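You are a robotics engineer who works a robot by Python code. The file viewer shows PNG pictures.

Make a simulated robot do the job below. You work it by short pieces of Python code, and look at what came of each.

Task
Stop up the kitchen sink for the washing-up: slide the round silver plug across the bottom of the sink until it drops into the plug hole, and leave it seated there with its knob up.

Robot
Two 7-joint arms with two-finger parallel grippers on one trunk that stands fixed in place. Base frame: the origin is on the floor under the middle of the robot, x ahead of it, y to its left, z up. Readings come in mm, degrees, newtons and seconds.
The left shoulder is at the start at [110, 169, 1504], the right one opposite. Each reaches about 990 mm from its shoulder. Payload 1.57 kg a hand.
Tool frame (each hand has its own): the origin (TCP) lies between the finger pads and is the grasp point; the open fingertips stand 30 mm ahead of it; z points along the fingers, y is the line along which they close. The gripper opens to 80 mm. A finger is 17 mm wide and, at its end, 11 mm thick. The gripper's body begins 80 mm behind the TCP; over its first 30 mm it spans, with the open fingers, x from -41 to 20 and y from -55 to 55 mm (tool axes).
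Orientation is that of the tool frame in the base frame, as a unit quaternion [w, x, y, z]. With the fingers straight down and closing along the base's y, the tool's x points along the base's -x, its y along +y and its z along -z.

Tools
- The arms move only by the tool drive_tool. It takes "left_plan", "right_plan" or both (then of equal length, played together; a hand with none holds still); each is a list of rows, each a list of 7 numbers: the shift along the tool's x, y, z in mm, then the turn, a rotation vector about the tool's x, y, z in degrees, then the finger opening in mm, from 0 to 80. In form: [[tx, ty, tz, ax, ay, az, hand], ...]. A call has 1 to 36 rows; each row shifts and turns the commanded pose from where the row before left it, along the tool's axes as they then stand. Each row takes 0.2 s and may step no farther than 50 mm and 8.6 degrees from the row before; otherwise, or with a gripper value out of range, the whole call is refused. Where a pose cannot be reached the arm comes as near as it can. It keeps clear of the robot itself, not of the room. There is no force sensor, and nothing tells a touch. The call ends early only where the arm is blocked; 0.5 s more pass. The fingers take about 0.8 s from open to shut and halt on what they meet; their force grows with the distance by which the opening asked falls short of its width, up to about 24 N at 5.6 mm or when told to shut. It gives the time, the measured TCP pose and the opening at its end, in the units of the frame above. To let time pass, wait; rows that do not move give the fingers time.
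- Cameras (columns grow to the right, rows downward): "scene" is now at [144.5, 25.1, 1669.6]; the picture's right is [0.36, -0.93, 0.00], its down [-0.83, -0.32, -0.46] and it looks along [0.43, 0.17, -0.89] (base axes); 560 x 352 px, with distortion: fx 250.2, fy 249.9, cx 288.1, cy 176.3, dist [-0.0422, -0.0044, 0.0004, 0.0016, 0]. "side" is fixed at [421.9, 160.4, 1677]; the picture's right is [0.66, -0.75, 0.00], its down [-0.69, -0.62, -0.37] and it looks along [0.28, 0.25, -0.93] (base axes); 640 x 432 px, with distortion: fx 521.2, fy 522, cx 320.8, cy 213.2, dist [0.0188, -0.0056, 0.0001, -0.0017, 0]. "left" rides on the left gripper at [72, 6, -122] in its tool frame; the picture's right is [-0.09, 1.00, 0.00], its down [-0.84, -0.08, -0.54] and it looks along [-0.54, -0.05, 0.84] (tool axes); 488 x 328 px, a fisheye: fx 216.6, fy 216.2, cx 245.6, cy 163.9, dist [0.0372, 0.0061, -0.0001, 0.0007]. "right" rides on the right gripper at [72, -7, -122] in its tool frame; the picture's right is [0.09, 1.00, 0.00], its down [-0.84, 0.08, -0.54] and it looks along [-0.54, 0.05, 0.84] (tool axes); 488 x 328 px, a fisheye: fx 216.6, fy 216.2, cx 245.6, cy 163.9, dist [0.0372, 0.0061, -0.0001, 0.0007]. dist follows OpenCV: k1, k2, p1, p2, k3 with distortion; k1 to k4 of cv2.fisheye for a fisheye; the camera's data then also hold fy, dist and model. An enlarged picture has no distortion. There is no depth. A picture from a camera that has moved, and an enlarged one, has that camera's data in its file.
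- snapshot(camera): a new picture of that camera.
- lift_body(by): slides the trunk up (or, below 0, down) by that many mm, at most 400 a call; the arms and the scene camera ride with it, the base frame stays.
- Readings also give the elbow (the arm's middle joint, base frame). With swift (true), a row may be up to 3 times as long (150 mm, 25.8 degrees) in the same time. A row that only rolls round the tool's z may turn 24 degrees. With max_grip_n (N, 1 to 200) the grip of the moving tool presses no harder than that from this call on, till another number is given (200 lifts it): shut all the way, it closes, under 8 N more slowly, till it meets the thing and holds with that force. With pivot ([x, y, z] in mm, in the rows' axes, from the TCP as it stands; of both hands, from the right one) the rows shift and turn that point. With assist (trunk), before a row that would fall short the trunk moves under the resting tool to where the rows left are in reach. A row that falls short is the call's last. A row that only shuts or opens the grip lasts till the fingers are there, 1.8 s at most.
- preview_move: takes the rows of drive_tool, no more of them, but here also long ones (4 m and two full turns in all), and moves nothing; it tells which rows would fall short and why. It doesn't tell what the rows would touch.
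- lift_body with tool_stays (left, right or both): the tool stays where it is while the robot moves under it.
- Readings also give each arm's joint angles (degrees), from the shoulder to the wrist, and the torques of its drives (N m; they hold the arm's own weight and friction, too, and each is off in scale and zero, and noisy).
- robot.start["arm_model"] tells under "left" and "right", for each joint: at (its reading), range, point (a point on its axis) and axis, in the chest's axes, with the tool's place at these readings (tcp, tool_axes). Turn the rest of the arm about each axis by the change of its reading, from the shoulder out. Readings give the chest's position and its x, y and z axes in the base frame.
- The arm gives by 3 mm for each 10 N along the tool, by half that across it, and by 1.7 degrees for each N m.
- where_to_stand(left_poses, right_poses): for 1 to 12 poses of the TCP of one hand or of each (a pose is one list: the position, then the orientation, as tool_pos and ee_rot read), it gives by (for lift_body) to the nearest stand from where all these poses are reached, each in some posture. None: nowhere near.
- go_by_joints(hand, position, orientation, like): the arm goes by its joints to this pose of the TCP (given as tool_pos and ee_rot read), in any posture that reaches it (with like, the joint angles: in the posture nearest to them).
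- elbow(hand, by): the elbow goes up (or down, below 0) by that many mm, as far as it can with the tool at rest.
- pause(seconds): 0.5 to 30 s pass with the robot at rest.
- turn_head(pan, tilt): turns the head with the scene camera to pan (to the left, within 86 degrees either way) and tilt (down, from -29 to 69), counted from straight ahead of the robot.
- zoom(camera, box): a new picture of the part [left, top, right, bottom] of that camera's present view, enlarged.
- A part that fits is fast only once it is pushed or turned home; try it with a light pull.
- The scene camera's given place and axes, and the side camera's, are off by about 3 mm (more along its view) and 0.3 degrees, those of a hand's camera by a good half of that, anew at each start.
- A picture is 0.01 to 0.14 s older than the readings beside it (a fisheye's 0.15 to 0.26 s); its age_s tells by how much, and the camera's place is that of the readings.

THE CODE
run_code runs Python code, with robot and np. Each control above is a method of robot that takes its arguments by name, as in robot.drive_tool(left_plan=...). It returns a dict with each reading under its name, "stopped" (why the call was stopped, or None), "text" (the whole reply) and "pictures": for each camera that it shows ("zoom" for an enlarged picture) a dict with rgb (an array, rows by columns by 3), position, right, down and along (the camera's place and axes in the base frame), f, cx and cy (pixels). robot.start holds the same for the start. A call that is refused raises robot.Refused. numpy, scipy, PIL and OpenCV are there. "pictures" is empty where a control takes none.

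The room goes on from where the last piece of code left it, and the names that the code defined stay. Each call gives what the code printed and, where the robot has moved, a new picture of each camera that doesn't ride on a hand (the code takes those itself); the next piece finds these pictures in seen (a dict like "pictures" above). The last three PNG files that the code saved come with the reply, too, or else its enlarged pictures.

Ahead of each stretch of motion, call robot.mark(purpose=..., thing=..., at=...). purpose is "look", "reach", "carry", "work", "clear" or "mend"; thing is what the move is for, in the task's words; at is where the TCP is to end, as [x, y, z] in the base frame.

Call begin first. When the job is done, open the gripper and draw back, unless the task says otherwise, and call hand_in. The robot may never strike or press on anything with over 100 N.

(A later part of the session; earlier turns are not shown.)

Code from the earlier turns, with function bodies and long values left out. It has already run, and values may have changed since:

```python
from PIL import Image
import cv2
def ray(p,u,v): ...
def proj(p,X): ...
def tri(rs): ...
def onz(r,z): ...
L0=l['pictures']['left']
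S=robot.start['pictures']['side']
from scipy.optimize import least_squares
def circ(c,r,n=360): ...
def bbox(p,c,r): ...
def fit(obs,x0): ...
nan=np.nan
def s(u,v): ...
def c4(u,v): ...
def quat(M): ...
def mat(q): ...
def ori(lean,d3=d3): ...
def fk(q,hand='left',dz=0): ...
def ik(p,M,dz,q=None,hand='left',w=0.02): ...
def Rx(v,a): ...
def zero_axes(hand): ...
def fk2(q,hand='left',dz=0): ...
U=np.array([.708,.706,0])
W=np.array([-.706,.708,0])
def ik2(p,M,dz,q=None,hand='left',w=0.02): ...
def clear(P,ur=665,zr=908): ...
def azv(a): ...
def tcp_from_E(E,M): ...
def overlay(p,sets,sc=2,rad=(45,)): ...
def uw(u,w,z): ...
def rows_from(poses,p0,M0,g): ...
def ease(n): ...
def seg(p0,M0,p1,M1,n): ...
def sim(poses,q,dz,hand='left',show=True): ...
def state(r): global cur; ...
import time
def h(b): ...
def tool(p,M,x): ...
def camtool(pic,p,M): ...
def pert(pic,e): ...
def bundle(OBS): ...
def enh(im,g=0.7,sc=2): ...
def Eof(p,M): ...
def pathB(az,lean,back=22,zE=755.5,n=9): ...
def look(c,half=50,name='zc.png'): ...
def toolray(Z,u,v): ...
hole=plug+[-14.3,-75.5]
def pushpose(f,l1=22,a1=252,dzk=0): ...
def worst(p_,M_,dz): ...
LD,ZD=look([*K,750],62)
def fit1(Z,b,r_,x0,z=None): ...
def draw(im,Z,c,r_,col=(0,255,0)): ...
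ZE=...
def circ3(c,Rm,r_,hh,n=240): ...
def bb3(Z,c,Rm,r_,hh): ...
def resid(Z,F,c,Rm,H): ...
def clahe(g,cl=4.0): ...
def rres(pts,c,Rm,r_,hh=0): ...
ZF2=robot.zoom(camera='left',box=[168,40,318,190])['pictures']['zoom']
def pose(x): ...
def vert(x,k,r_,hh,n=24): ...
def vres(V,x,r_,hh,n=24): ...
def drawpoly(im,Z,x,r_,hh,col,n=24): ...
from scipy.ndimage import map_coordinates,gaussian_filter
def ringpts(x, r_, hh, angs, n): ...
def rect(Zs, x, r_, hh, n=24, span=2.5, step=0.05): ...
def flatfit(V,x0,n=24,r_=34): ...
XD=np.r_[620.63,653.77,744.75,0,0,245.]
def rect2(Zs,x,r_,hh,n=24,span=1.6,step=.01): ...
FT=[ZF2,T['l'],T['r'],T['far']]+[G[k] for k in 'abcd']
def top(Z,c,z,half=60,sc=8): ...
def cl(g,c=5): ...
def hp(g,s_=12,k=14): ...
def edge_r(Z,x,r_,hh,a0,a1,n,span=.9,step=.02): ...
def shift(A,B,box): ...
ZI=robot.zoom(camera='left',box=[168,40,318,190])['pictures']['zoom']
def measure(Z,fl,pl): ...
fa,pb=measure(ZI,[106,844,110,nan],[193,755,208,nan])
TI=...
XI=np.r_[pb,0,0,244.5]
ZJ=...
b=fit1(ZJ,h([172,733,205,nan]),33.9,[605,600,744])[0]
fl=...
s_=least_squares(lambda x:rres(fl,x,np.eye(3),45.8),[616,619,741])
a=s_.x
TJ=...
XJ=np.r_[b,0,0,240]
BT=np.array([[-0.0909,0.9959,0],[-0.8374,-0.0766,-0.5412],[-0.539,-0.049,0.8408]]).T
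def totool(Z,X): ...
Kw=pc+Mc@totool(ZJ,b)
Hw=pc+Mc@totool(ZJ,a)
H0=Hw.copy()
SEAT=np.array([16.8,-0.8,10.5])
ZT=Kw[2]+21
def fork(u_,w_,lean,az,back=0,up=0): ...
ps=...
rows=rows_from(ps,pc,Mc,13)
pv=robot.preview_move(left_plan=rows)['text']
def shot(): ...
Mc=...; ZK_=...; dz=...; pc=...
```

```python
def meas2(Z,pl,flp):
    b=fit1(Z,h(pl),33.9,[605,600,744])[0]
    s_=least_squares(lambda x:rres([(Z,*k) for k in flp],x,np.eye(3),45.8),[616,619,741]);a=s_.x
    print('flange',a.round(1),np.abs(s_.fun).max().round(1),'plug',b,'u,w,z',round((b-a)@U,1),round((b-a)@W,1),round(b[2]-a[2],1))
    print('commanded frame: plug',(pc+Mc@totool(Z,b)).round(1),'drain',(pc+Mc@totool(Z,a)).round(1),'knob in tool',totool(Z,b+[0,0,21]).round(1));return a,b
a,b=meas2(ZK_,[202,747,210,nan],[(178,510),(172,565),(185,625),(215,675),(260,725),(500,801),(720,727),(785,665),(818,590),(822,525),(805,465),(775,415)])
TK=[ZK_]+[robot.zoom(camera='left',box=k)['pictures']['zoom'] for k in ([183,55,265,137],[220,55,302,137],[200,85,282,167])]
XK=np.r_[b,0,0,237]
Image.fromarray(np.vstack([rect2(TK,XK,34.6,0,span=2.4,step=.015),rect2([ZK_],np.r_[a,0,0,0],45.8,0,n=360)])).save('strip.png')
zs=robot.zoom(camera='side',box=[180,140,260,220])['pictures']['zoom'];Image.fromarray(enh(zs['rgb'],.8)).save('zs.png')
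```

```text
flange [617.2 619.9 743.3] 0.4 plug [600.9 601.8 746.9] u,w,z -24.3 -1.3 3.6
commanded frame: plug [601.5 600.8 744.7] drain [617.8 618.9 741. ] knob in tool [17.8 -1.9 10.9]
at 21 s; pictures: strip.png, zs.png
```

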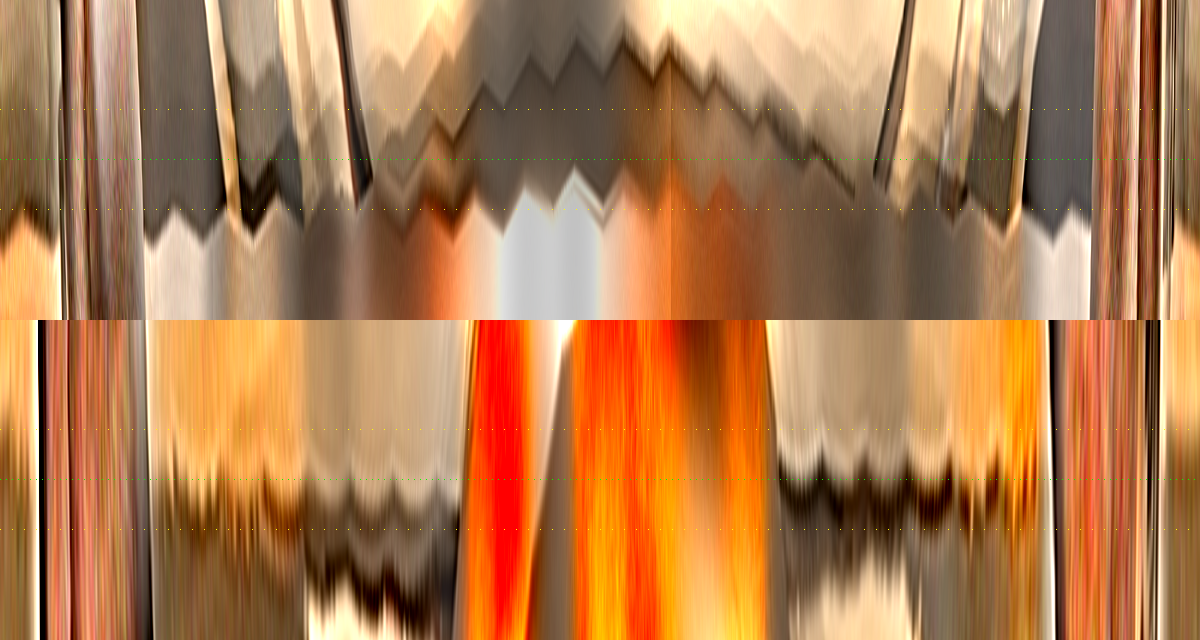

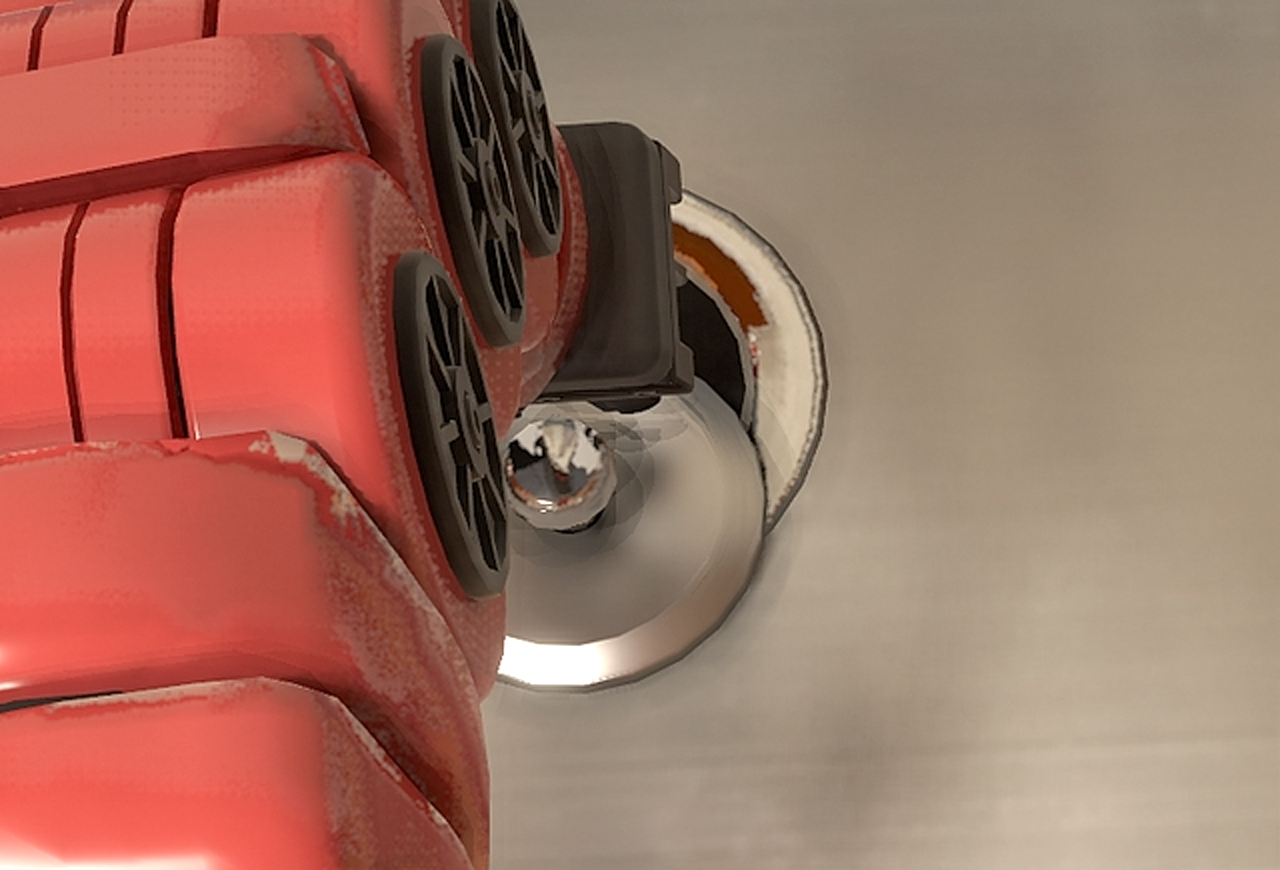

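```python
H0=np.array([617.7,618.7,741.5]);ZT=766.0
def fork(u_,w_,lean,az,back=0,ztip=753.):
    Mt=ori(lean,azv(az));K=H0+u_*U+w_*W;K[2]=ZT;a_=np.radians(lean)
    seat=np.array([17.,-0.8,30-(ZT+8.5*np.sin(a_)-ztip)/np.cos(a_)])
    return K-Mt@seat-back*azv(az),Mt
ps=[fork(-24.3+(-53+24.3)*f,-1.5*(1-f),19.5-7.5*f,225) for f in (0.08,0.25,0.43,0.61,0.78,0.92,1.0)]
rows=rows_from(ps,pc,Mc,13);print(np.round(rows,1));pv=robot.preview_move(left_plan=rows)['text'];print(pv)
print('worst clr',worst(*ps[-1],dz))
if pv.startswith('every'):
    robot.mark(purpose='work',thing='round silver plug',at=[float(x) for x in ps[-1][0]])
    r=robot.drive_tool(left_plan=rows)
    pc,Mc=ps[-1];p,M,dz=state(r);ZL=shot()
```

```text
[[ 3.  -1.5 -3.4  0.3  0.6  0.9 13. ]
 [ 4.3  0.3 -1.5 -0.   1.3  0.  13. ]
 [ 4.6  0.3 -1.5  0.   1.4  0.  13. ]
 [ 4.6  0.3 -1.3 -0.   1.3 -0.  13. ]
 [ 4.4  0.3 -1.2 -0.   1.3 -0.  13. ]
 [ 3.6  0.2 -0.9  0.   1.   0.  13. ]
 [ 2.1  0.1 -0.4 -0.   0.6  0.  13. ]]
every row is in reach
worst clr 79
time_s: 24.0
left_tool_pos: [588.1, 590.6, 783.9]
left_ee_rot: [0.096, -0.379, 0.919, 0.04]
left_opening: 13.2
left_joint angles: [11.1, 32.7, 21.1, -4.4, -4.0, -22.2, -7.5]
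left_joint torques: [-0.49, 10.36, -0.39, 3.05, -0.06, -0.55, 0.0]
left_elbow: [435.5, 407.6, 1099.2]
right_tool_pos: [613.1, -52.3, 710.2]
right_ee_rot: [-0.001, 0.0, 1.0, -0.002]
right_opening: 79.8
right_joint angles: [34.2, 33.9, -34.5, -8.3, 12.4, -20.5, 28.4]
right_joint torques: [-0.21, 9.56, 1.87, 2.51, 0.09, 0.11, 0.04]
right_elbow: [475.6, -125.1, 1077.6]
left joints allow a turn about the tool's z of: [180.0, -180.0]
trunk travel left (down, up): [-555.0, 335.0]
chest position: [3.2, -0.4, 1157.3]
chest axes: [[1.0, 0.0, -0.0032], [0.0, 1.0, -0.0009], [0.0032, 0.0009, 1.0]]
head pan, tilt: [21.1, 62.2]
E [586.6 589.1 752.8] lean 11.9 clr 138 fk err [-2.4  1.   2.2]
at 24 s; pictures: scene, side, zi.png
```

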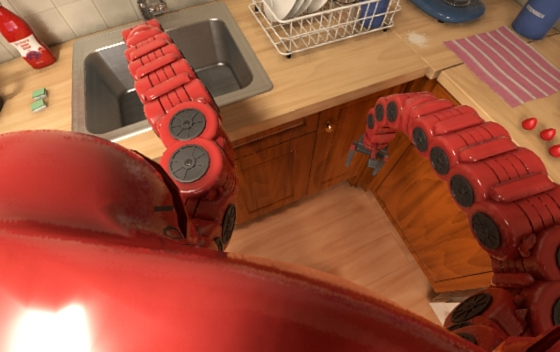

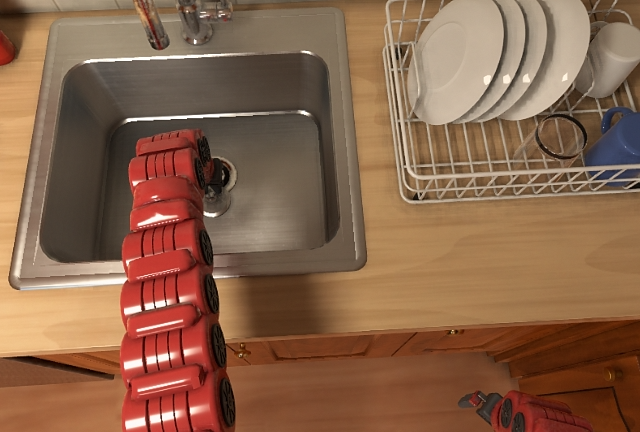

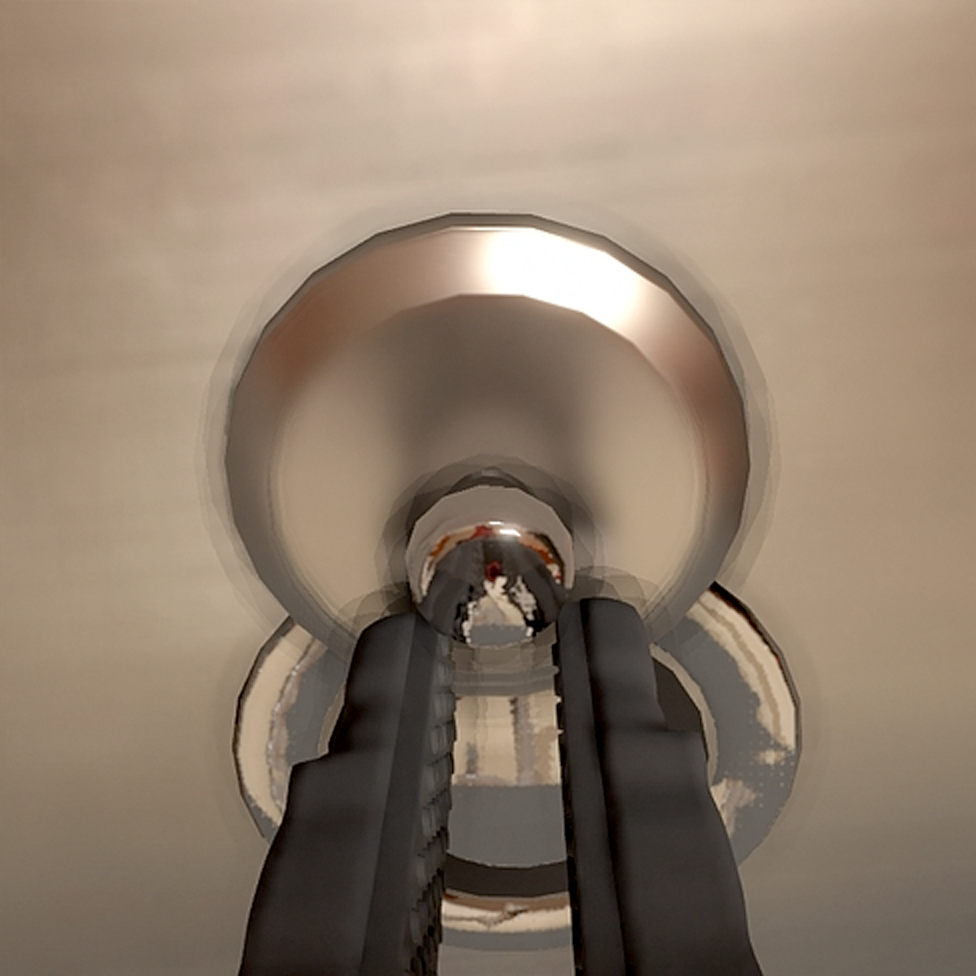

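```python
a,b=meas2(ZL,[224,750,227,nan],[(265,645),(240,695),(231,745),(240,795),(262,833),(505,950),(745,858),(785,805),(802,755),(798,705),(778,650),(745,610)])
TL=[ZL]+[robot.zoom(camera='left',box=k)['pictures']['zoom'] for k in ([186,60,268,142],[220,60,302,142],[200,85,282,167])]
XL=np.r_[b,0,0,230]
Image.fromarray(np.vstack([rect2(TL,XL,34.6,0,span=2.4,step=.015)])).save('strip.png')
zs=robot.zoom(camera='side',box=[180,150,260,230])['pictures']['zoom'];Image.fromarray(enh(zs['rgb'],.8)).save('zs.png')
```

```text
flange [616.5 618.  740.9] 0.4 plug [578.9 581.2 745.5] u,w,z -52.6 0.5 4.6
commanded frame: plug [580.3 581.3 746.4] drain [617.9 618.2 741.8] knob in tool [16.6 -0.9 13.6]
at 24 s; pictures: strip.png, zs.png
```

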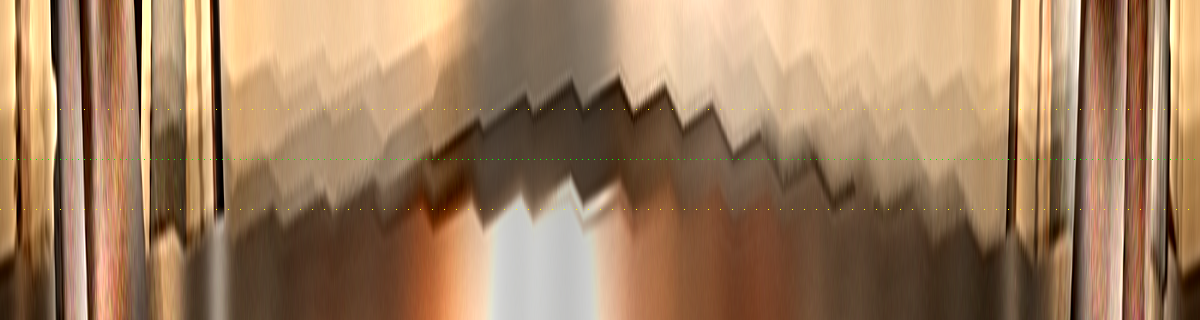

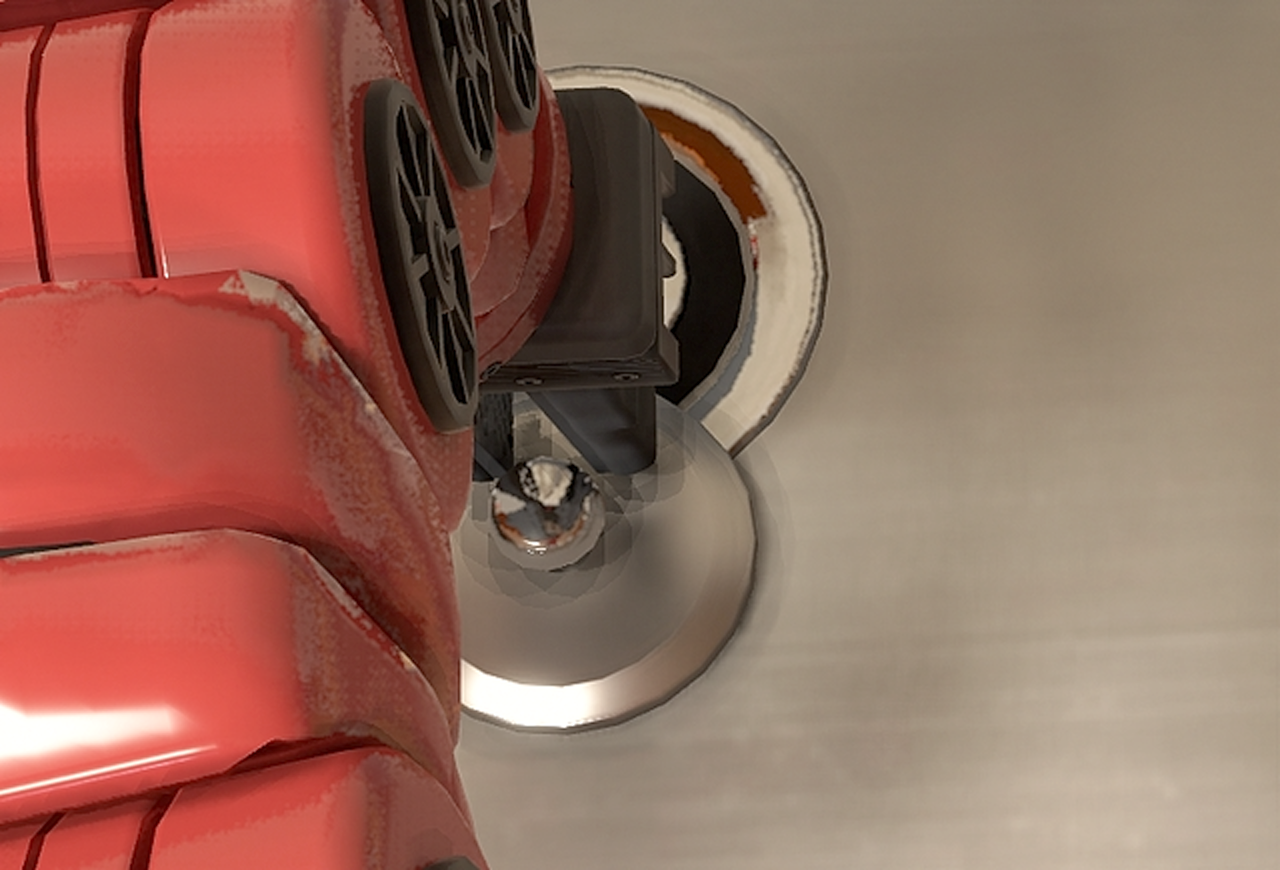

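```python
def samp(Zs,P):
    out=np.full(P.shape[:-1],np.nan)
    for Z in Zs:
        q=proj(Z,P.reshape(-1,3)).reshape(*P.shape[:-1],2);ok=((q>2)&(q<485)).all(-1).all(0)
        y=gaussian_filter(Z['rgb'].astype(float).mean(2),.5)
        if ok.any(): out[:,ok]=map_coordinates(y,[q[:,ok,1],q[:,ok,0]],order=3)
    return out
def crop(Zs,c,name,half=40,sc=12,zoff=0,az=None):
    cam=Zs[0]['position'];f=np.r_[(c-cam)[:2],0];f/=np.linalg.norm(f);rt=np.array([f[1],-f[0],0])
    g=(np.arange(2*half*sc)/sc-half);A,B=np.meshgrid(g,-g);P=c+A[...,None]*rt+B[...,None]*f
    out=np.zeros((*A.shape,3),np.uint8)
    for Z in Zs:
        q=proj(Z,P.reshape(-1,3)).reshape(*A.shape,2).astype(np.float32);ok=((q>2)&(q<485)).all(-1)
        im=cv2.remap(Z['rgb'],q[...,0],q[...,1],cv2.INTER_CUBIC);im=np.clip(im*(110/np.median(cv2.remap(Zs[0]['rgb'],*proj(Zs[0],P[::20,::20].reshape(-1,3)).reshape(48,48,2).astype(np.float32).transpose(2,0,1),cv2.INTER_LINEAR))),0,255).astype(np.uint8);out[ok]=im[ok]
    out=cl(out,3)
    t=np.linspace(0,2*np.pi,120,endpoint=False)
    for r_ in (33.85,27.3):
        for a_ in t: cv2.circle(out,(int(round((half+r_*np.cos(a_))*sc)),int(round((half+r_*np.sin(a_))*sc))),1,(0,255,0),-1) if r_>30 else None
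    Image.fromarray(out).save(name);return out
crop(FT,np.array([617.1,619.2,745.6]),'kF.png');crop(TI,XI[:3],'kI.png');crop(TK,XK[:3],'kK.png')
```

```text
at 24 s; pictures: kF.png, kI.png, kK.png
```

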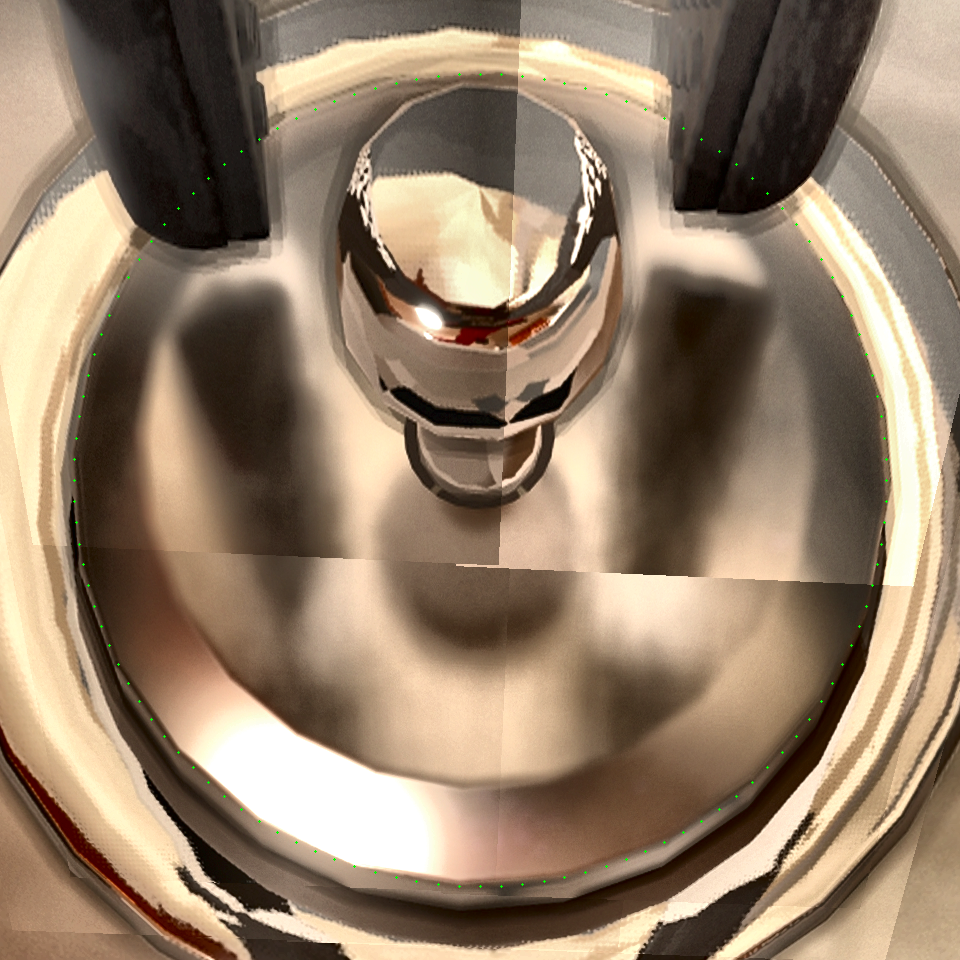

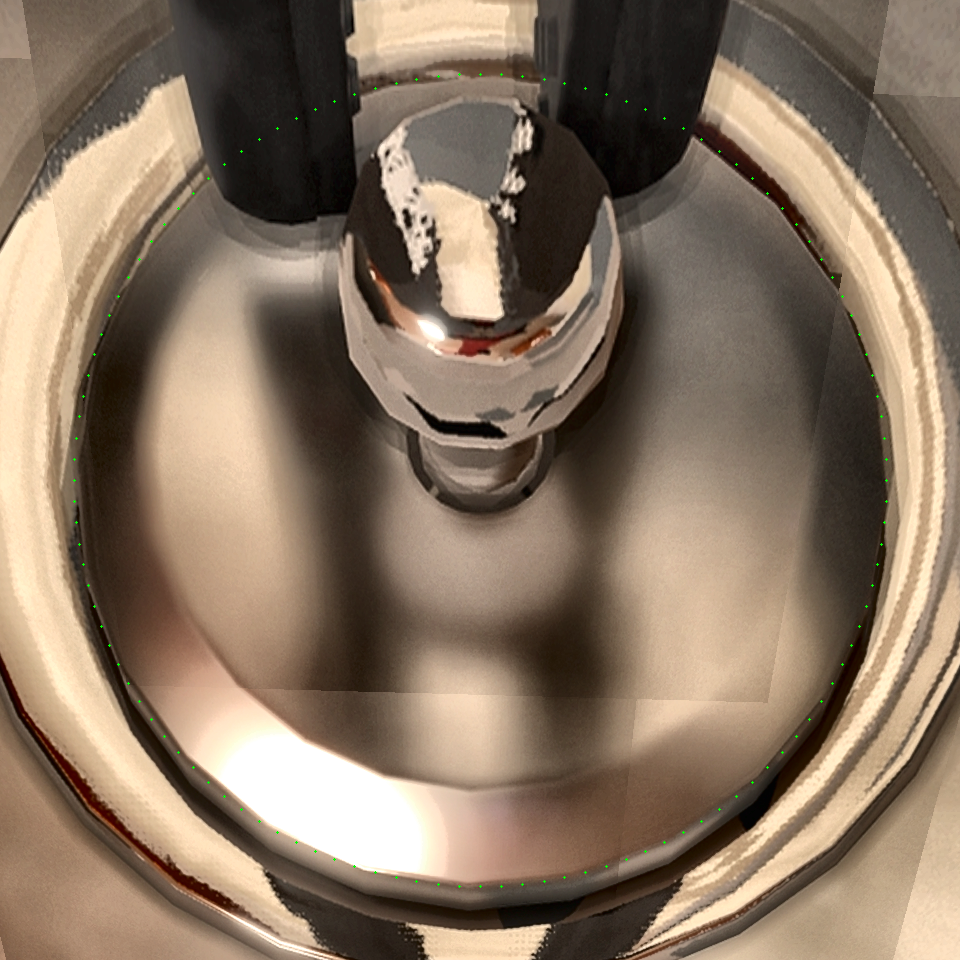

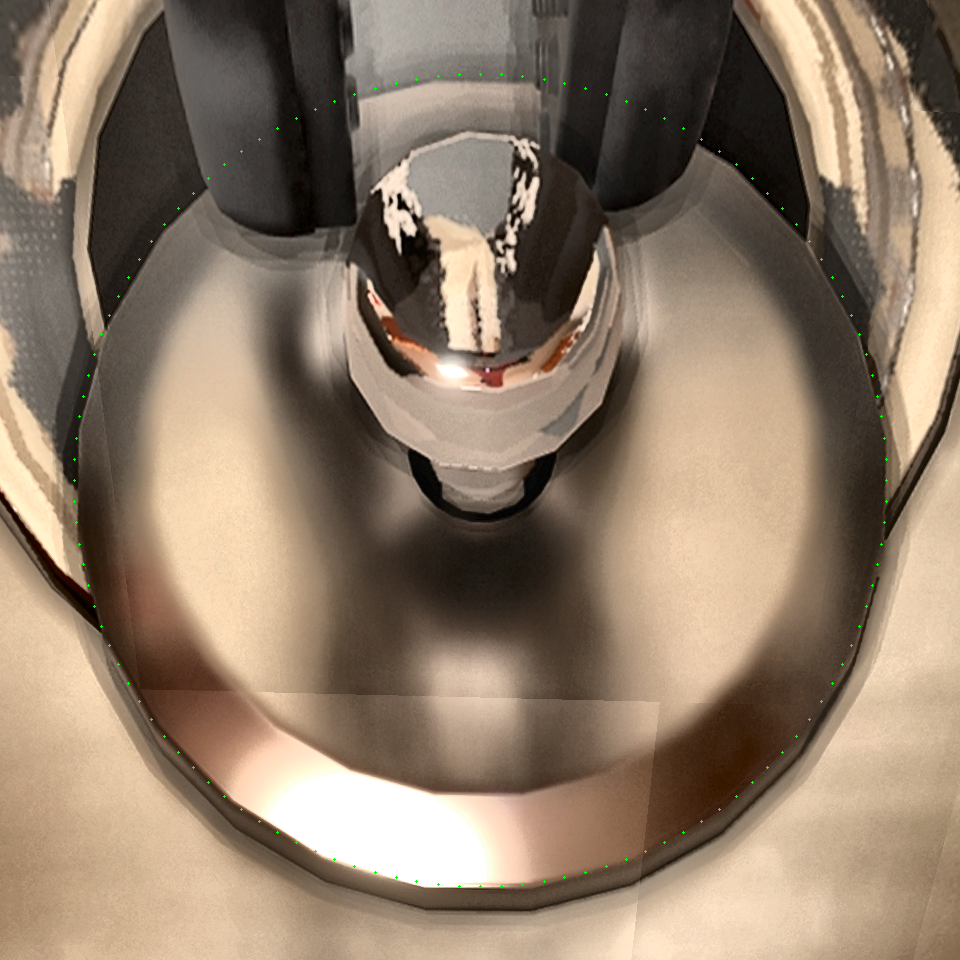

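```python
ZLo=760.5   # lower rim of the knob's head
def fork2(u_,w_,lean,xk,ztip=752.5,az=225):
    Mt=ori(lean,azv(az));K=H0+u_*U+w_*W;K[2]=ZLo;a_=np.radians(lean)
    zk=30-(ZLo-ztip-(8.5-xk)*np.sin(a_))/np.cos(a_)
    return K-Mt@np.array([xk,-0.8,zk]),Mt
print('now',totool(ZL,b+[0,0,15]).round(1),(fork2(-52.6,.3,12,17.8,753)[0]-pc).round(1))
ps=[(pc,Mc)];g=[30]
for xk,ln in ((12,11),(1,9),(-12,7),(-21,6),(-23,6)): ps.append(fork2(-52.6,.3,ln,xk,753));g.append(30)
ps.append(ps[-1]);g.append(13)
ps.append(fork2(-52.6,.3,6.5,-19.5));g.append(13)
for f in (0.07,0.19,0.33,0.47,0.61,0.74,0.85,0.94,1.0):
    ps.append(fork2(-52.6+47.6*f,.3*(1-f),6.5+9*f,-17.5));g.append(13)
rows=rows_from(ps,pc,Mc,g);print(np.round(rows,1));pv=robot.preview_move(left_plan=rows)['text'];print(pv)
print('tip z',[round(float(Eof(*k)[2]),1) for k in ps],'camera u',min(round(float((k[0]+k[1]@[72,6,-122])@U)) for k in ps),'worst clr',worst(*ps[6],dz),worst(*ps[-1],dz))
```

```text
now [17.9 -0.9 19.4] [-0.2  0.2  0. ]
[[ 0.   0.   0.   0.   0.   0.  30. ]
 [ 5.4  0.3 -1.1 -0.   1.  -0.  30. ]
 [10.2 -0.  -1.9  0.   2.   0.  30. ]
 [12.1 -0.  -1.8  0.   2.   0.  30. ]
 [ 8.6 -0.  -1.   0.   1.  -0.  30. ]
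 [ 2.  -0.  -0.2  0.   0.   0.  30. ]
 [ 0.   0.   0.   0.   0.   0.  13. ]
 [-3.3  0.   0.8 -0.  -0.5  0.  13. ]
 [-5.  -0.   0.5 -0.  -0.6 -0.  13. ]
 [-5.2 -0.   0.6  0.  -1.1  0.  13. ]
 [-6.  -0.1  0.8 -0.  -1.3  0.  13. ]
 [-6.  -0.1  0.9  0.  -1.3  0.  13. ]
 [-5.9 -0.1  1.1 -0.  -1.3 -0.  13. ]
 [-5.5 -0.   1.1 -0.  -1.2  0.  13. ]
 [-4.6 -0.   1.1  0.  -1.  -0.  13. ]
 [-3.7 -0.   0.9  0.  -0.8 -0.  13. ]
 [-2.5 -0.   0.7  0.  -0.5  0.  13. ]]
every row is in reach
tip z [753.0, 753.0, 753.0, 753.0, 753.0, 753.0, 753.0, 752.5, 752.5, 752.5, 752.5, 752.5, 752.5, 752.5, 752.5, 752.5, 752.5] camera u 712 worst clr 67 71
at 24 s; pictures: scene, side
```

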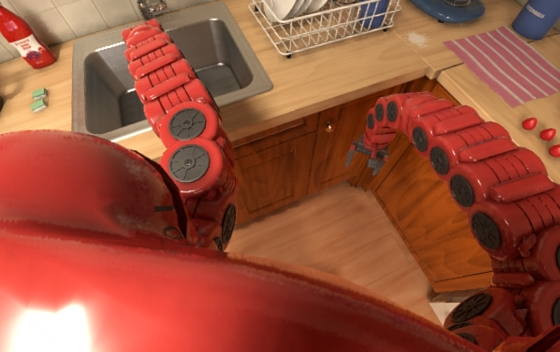

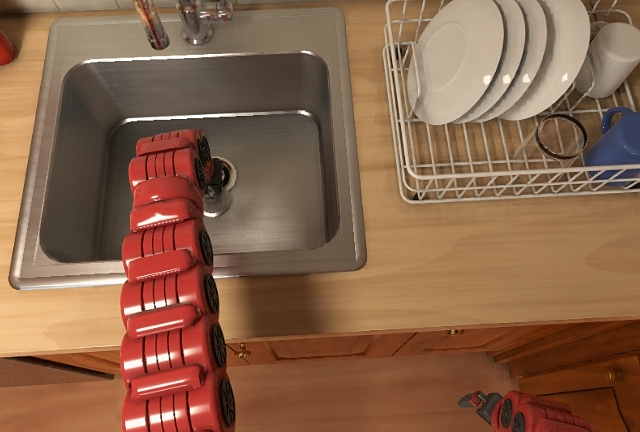

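```python
robot.mark(purpose='mend',thing='round silver plug',at=[float(x) for x in ps[5][0]])
r=robot.drive_tool(left_plan=rows[:6]);print(r['stopped'],r['left_tool_pos'],ps[5][0].round(1),r['left_joint angles'])
pc,Mc=ps[5]
if r['stopped'] is None and np.linalg.norm(np.array(r['left_tool_pos'])-pc)<4:
    robot.mark(purpose='work',thing='round silver plug',at=[float(x) for x in ps[-1][0]])
    r=robot.drive_tool(left_plan=rows[6:])
    pc,Mc=ps[-1]
p,M,dz=state(r)
time.sleep(0.5)
def shot2():
    Z=robot.zoom(camera='left',box=[168,75,318,225])['pictures']['zoom']
    Image.fromarray(enh(Z['rgb'],.75)).save('zi.png')
    zs=robot.zoom(camera='side',box=[180,140,260,220])['pictures']['zoom'];Image.fromarray(enh(zs['rgb'],.8)).save('zs.png');return Z,zs
ZM,SM=shot2()
```

```text
None [559.9, 563.6, 784.0] [561.6 564.3 783.7] [1.1, 31.5, 27.2, -1.9, -2.5, -26.2, -10.6]
time_s: 28.9
left_tool_pos: [595.0, 598.0, 784.2]
left_ee_rot: [0.123, -0.378, 0.916, 0.051]
left_opening: 13.3
left_joint angles: [6.4, 30.7, 23.7, -1.7, 1.0, -23.0, -9.2]
left_joint torques: [0.45, 11.49, -0.22, 4.57, -0.01, 0.79, -0.04]
left_elbow: [432.0, 399.0, 1077.0]
right_tool_pos: [613.2, -52.2, 710.1]
right_ee_rot: [-0.001, 0.0, 1.0, -0.002]
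right_opening: 79.8
right_joint angles: [34.2, 34.1, -34.6, -8.4, 13.0, -20.5, 28.2]
right_joint torques: [-0.14, 9.35, 1.7, 2.2, 0.11, 0.07, 0.04]
right_elbow: [472.9, -124.4, 1078.0]
left joints allow a turn about the tool's z of: [180.0, -180.0]
trunk travel left (down, up): [-555.0, 335.0]
chest position: [3.6, 2.0, 1155.2]
chest axes: [[1.0, 0.0, -0.0033], [0.0, 1.0, -0.001], [0.0033, 0.001, 1.0]]
head pan, tilt: [21.1, 62.2]
E [594.8 597.8 753. ] lean 15.3 clr 141 fk err [0.2 1.9 4.3]
at 29 s; pictures: scene, side, zi.png, zs.png
```

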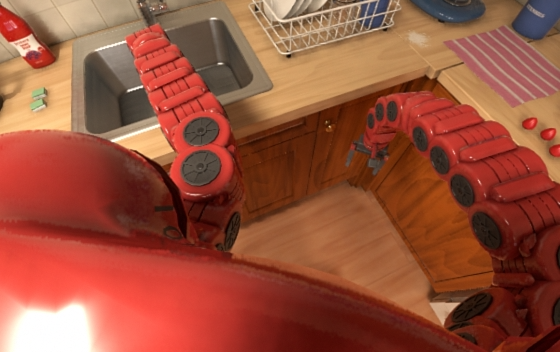

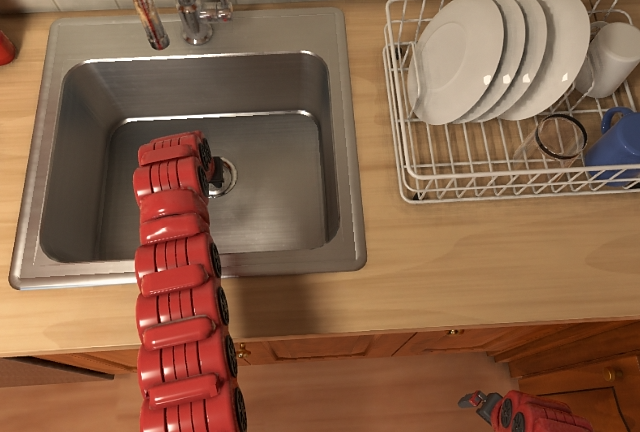

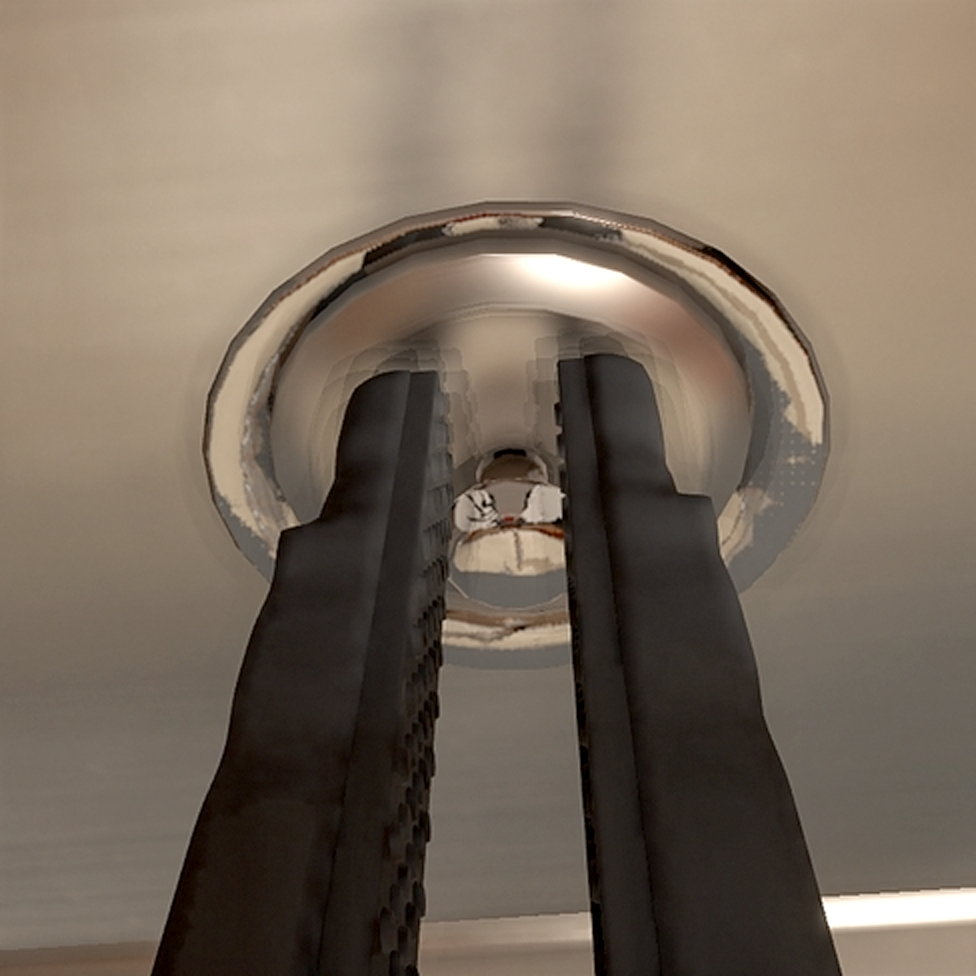

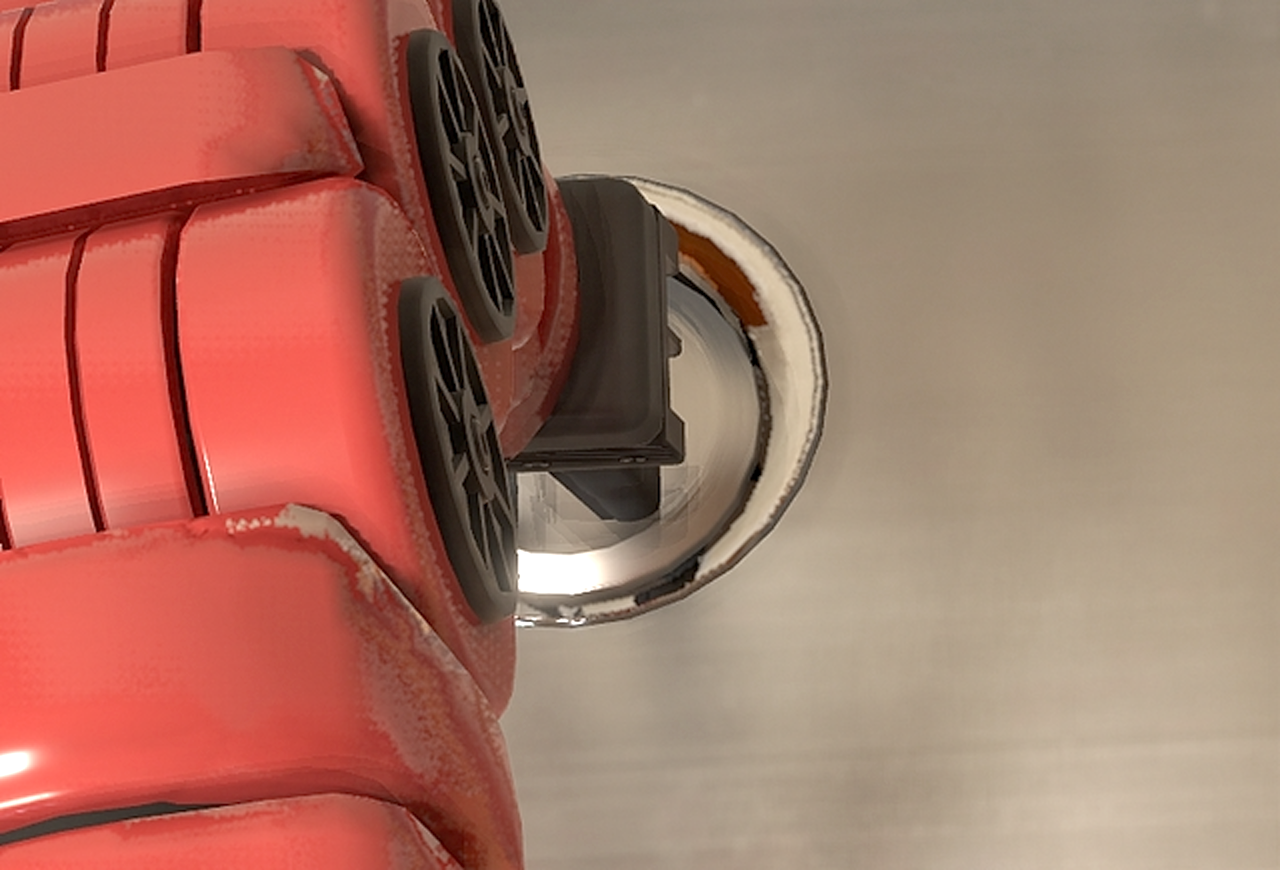

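```python
a=fit1(ZM,h([203,831,202,nan]),45.8,[617,619,740])[0]
b=fit1(ZM,h([270,752,253,nan]),33.9,[617,619,744])[0];print(a,b,round((b-a)@U,1),round((b-a)@W,1),b[2]-a[2])
b2=fit1(ZM,h([270,752,253,nan]),33.9,[617,619,744],z=a[2]+4.2);print(b2,round((b2[0]-a[:2])@U[:2],1),round((b2[0]-a[:2])@W[:2],1))
TM=[ZM]+[robot.zoom(camera='left',box=k)['pictures']['zoom'] for k in ([190,98,272,180],[222,98,304,180])]
crop(TM,b,'kM.png')
print('knob in tool',totool(ZM,b+[0,0,15]).round(1))
```

```text
[617.2 619.7 742.7] [612.3 614.2 746.6] -7.4 -0.4 3.8999999999999773
(array([612.2, 614.1]), array([-0.2,  0.2,  0.1])) -7.5 -0.4
knob in tool [-15.6  -0.8  27.1]
at 29 s; pictures: kM.png
```

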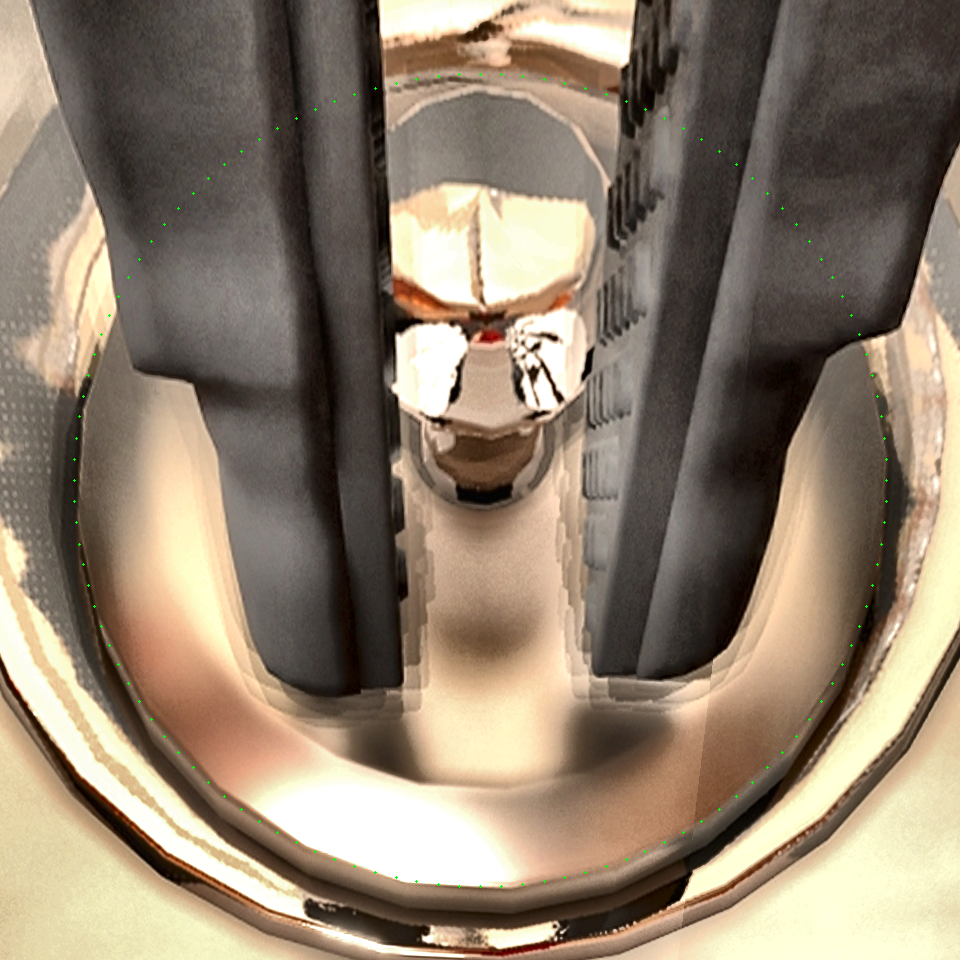

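```python
dv=7.6*U+0.4*W
ps=[(pc+dv*f,Mc) for f in (0.35,0.72,1.0,1.0,1.0)]
ps+=[(pc+dv-3*U+[0,0,1.0],Mc),(pc+dv-5*U+[0,0,3.0],Mc)]
rows=rows_from(ps,pc,Mc,13);pv=robot.preview_move(left_plan=rows)['text'];print(pv)
if pv.startswith('every'):
    robot.mark(purpose='work',thing='round silver plug',at=[float(x) for x in ps[2][0]])
    r=robot.drive_tool(left_plan=rows);pc,Mc=ps[-1]
    p,M,dz=state(r);time.sleep(1.2)
    ZN,SN=shot2()
```

```text
every row is in reach
time_s: 30.8
left_tool_pos: [596.4, 600.0, 788.3]
left_ee_rot: [0.126, -0.379, 0.915, 0.05]
left_opening: 13.3
left_joint angles: [6.8, 30.7, 23.5, -1.6, 1.2, -23.1, -9.3]
left_joint torques: [0.4, 10.66, -0.28, 3.67, -0.03, 0.48, 0.04]
left_elbow: [432.5, 398.4, 1081.1]
right_tool_pos: [613.1, -52.2, 710.3]
right_ee_rot: [-0.001, 0.0, 1.0, -0.001]
right_opening: 79.8
right_joint angles: [34.2, 34.1, -34.6, -8.4, 13.0, -20.5, 28.2]
right_joint torques: [-0.25, 9.43, 2.12, 2.51, 0.04, 0.03, 0.04]
right_elbow: [472.9, -124.4, 1078.0]
left joints allow a turn about the tool's z of: [180.0, -180.0]
trunk travel left (down, up): [-555.0, 335.0]
chest position: [3.5, 1.9, 1155.2]
chest axes: [[1.0, 0.0001, -0.0032], [-0.0001, 1.0, -0.0009], [0.0032, 0.0009, 1.0]]
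head pan, tilt: [21.1, 62.2]
E [596.4 599.8 757.1] lean 15.6 clr 142 fk err [-0.2  1.2  2.2]
at 31 s; pictures: scene, side, zi.png, zs.png
```

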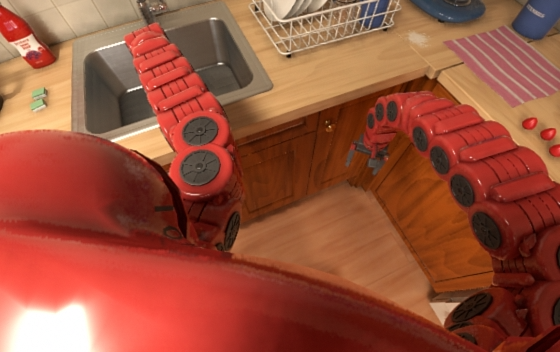

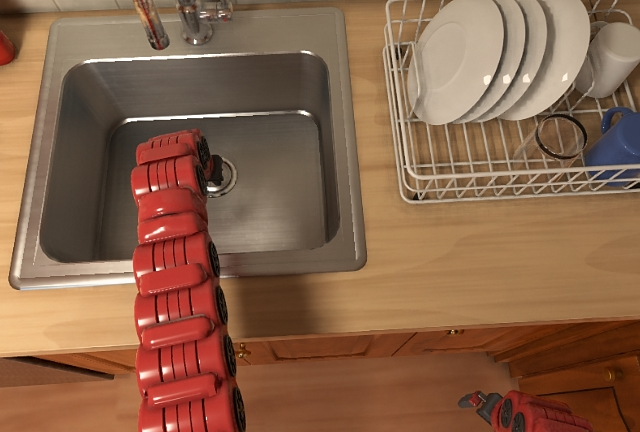

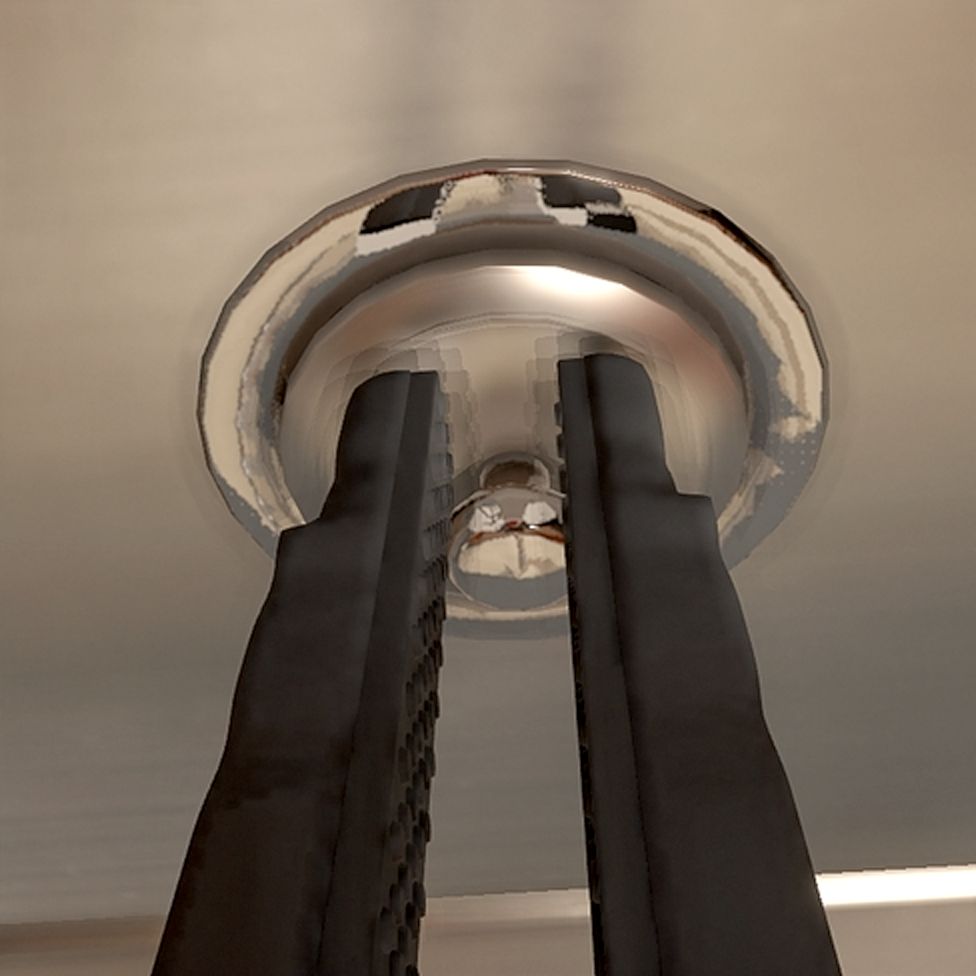

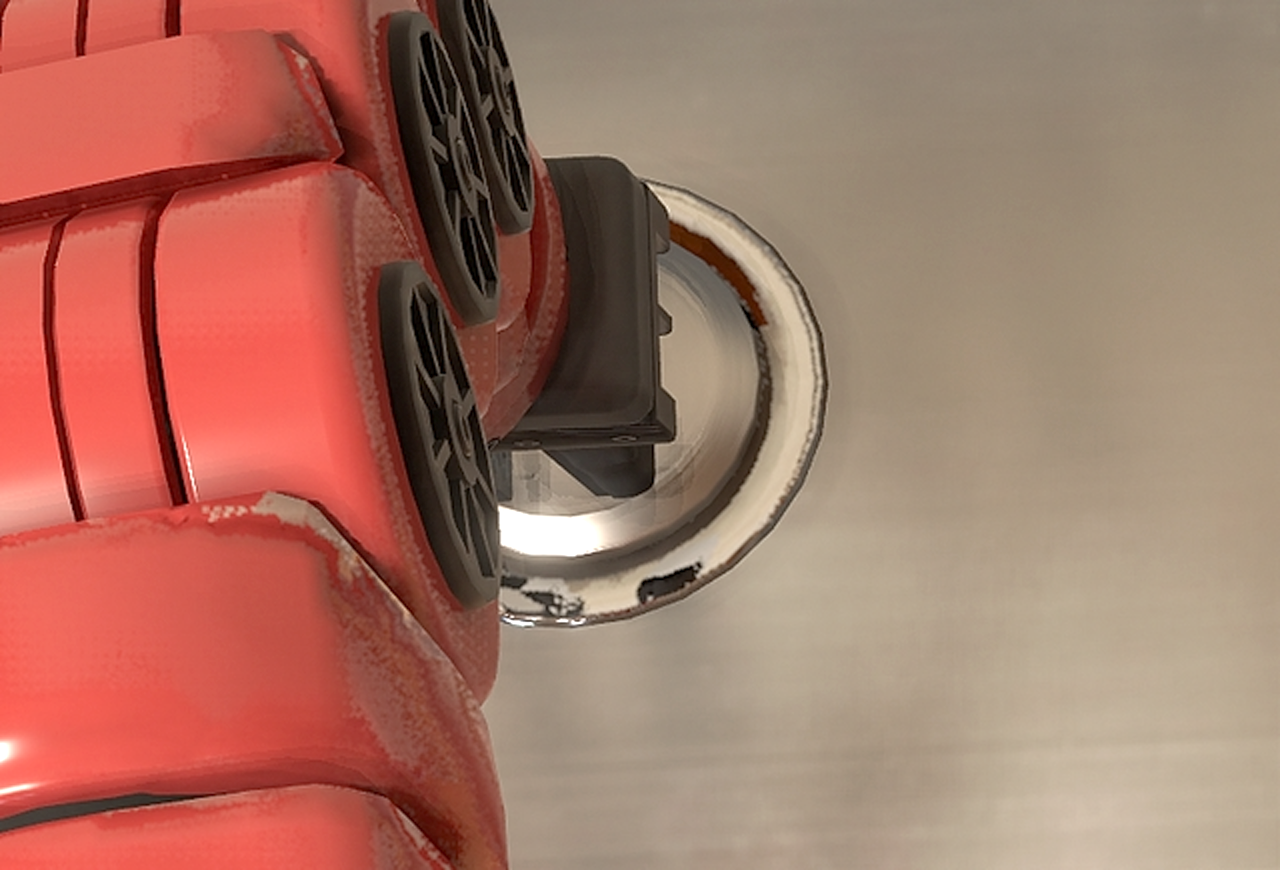

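```python
a=fit1(ZN,h([196,830,159,nan]),45.8,[617,619,740])[0]
b=fit1(ZN,h([279,749,264,nan]),33.9,[617,619,744])[0];print(a,b,round((b-a)@U,1),round((b-a)@W,1),b[2]-a[2])
TN=[ZN]+[robot.zoom(camera='left',box=k)['pictures']['zoom'] for k in ([190,95,272,177],[222,95,304,177])]
crop(TN,b,'kN.png')
Image.fromarray(np.vstack([rect2(TN,np.r_[b,0,0,226],34.6,0,span=2.4,step=.015),rect2(TM,np.r_[612.3,614.2,746.6,0,0,226],34.6,0,span=2.4,step=.015)])).save('strip.png')
print('knob in tool',totool(ZN,b+[0,0,15]).round(1),'commanded',(pc+Mc@totool(ZN,b)).round(1))
```

```text
[615.  617.9 745.3] [615.5 618.3 748.6] 0.6 -0.1 3.300000000000068
knob in tool [-18.2  -0.7  31. ] commanded [616.4 618.2 746.7]
at 31 s; pictures: kN.png, strip.png
```

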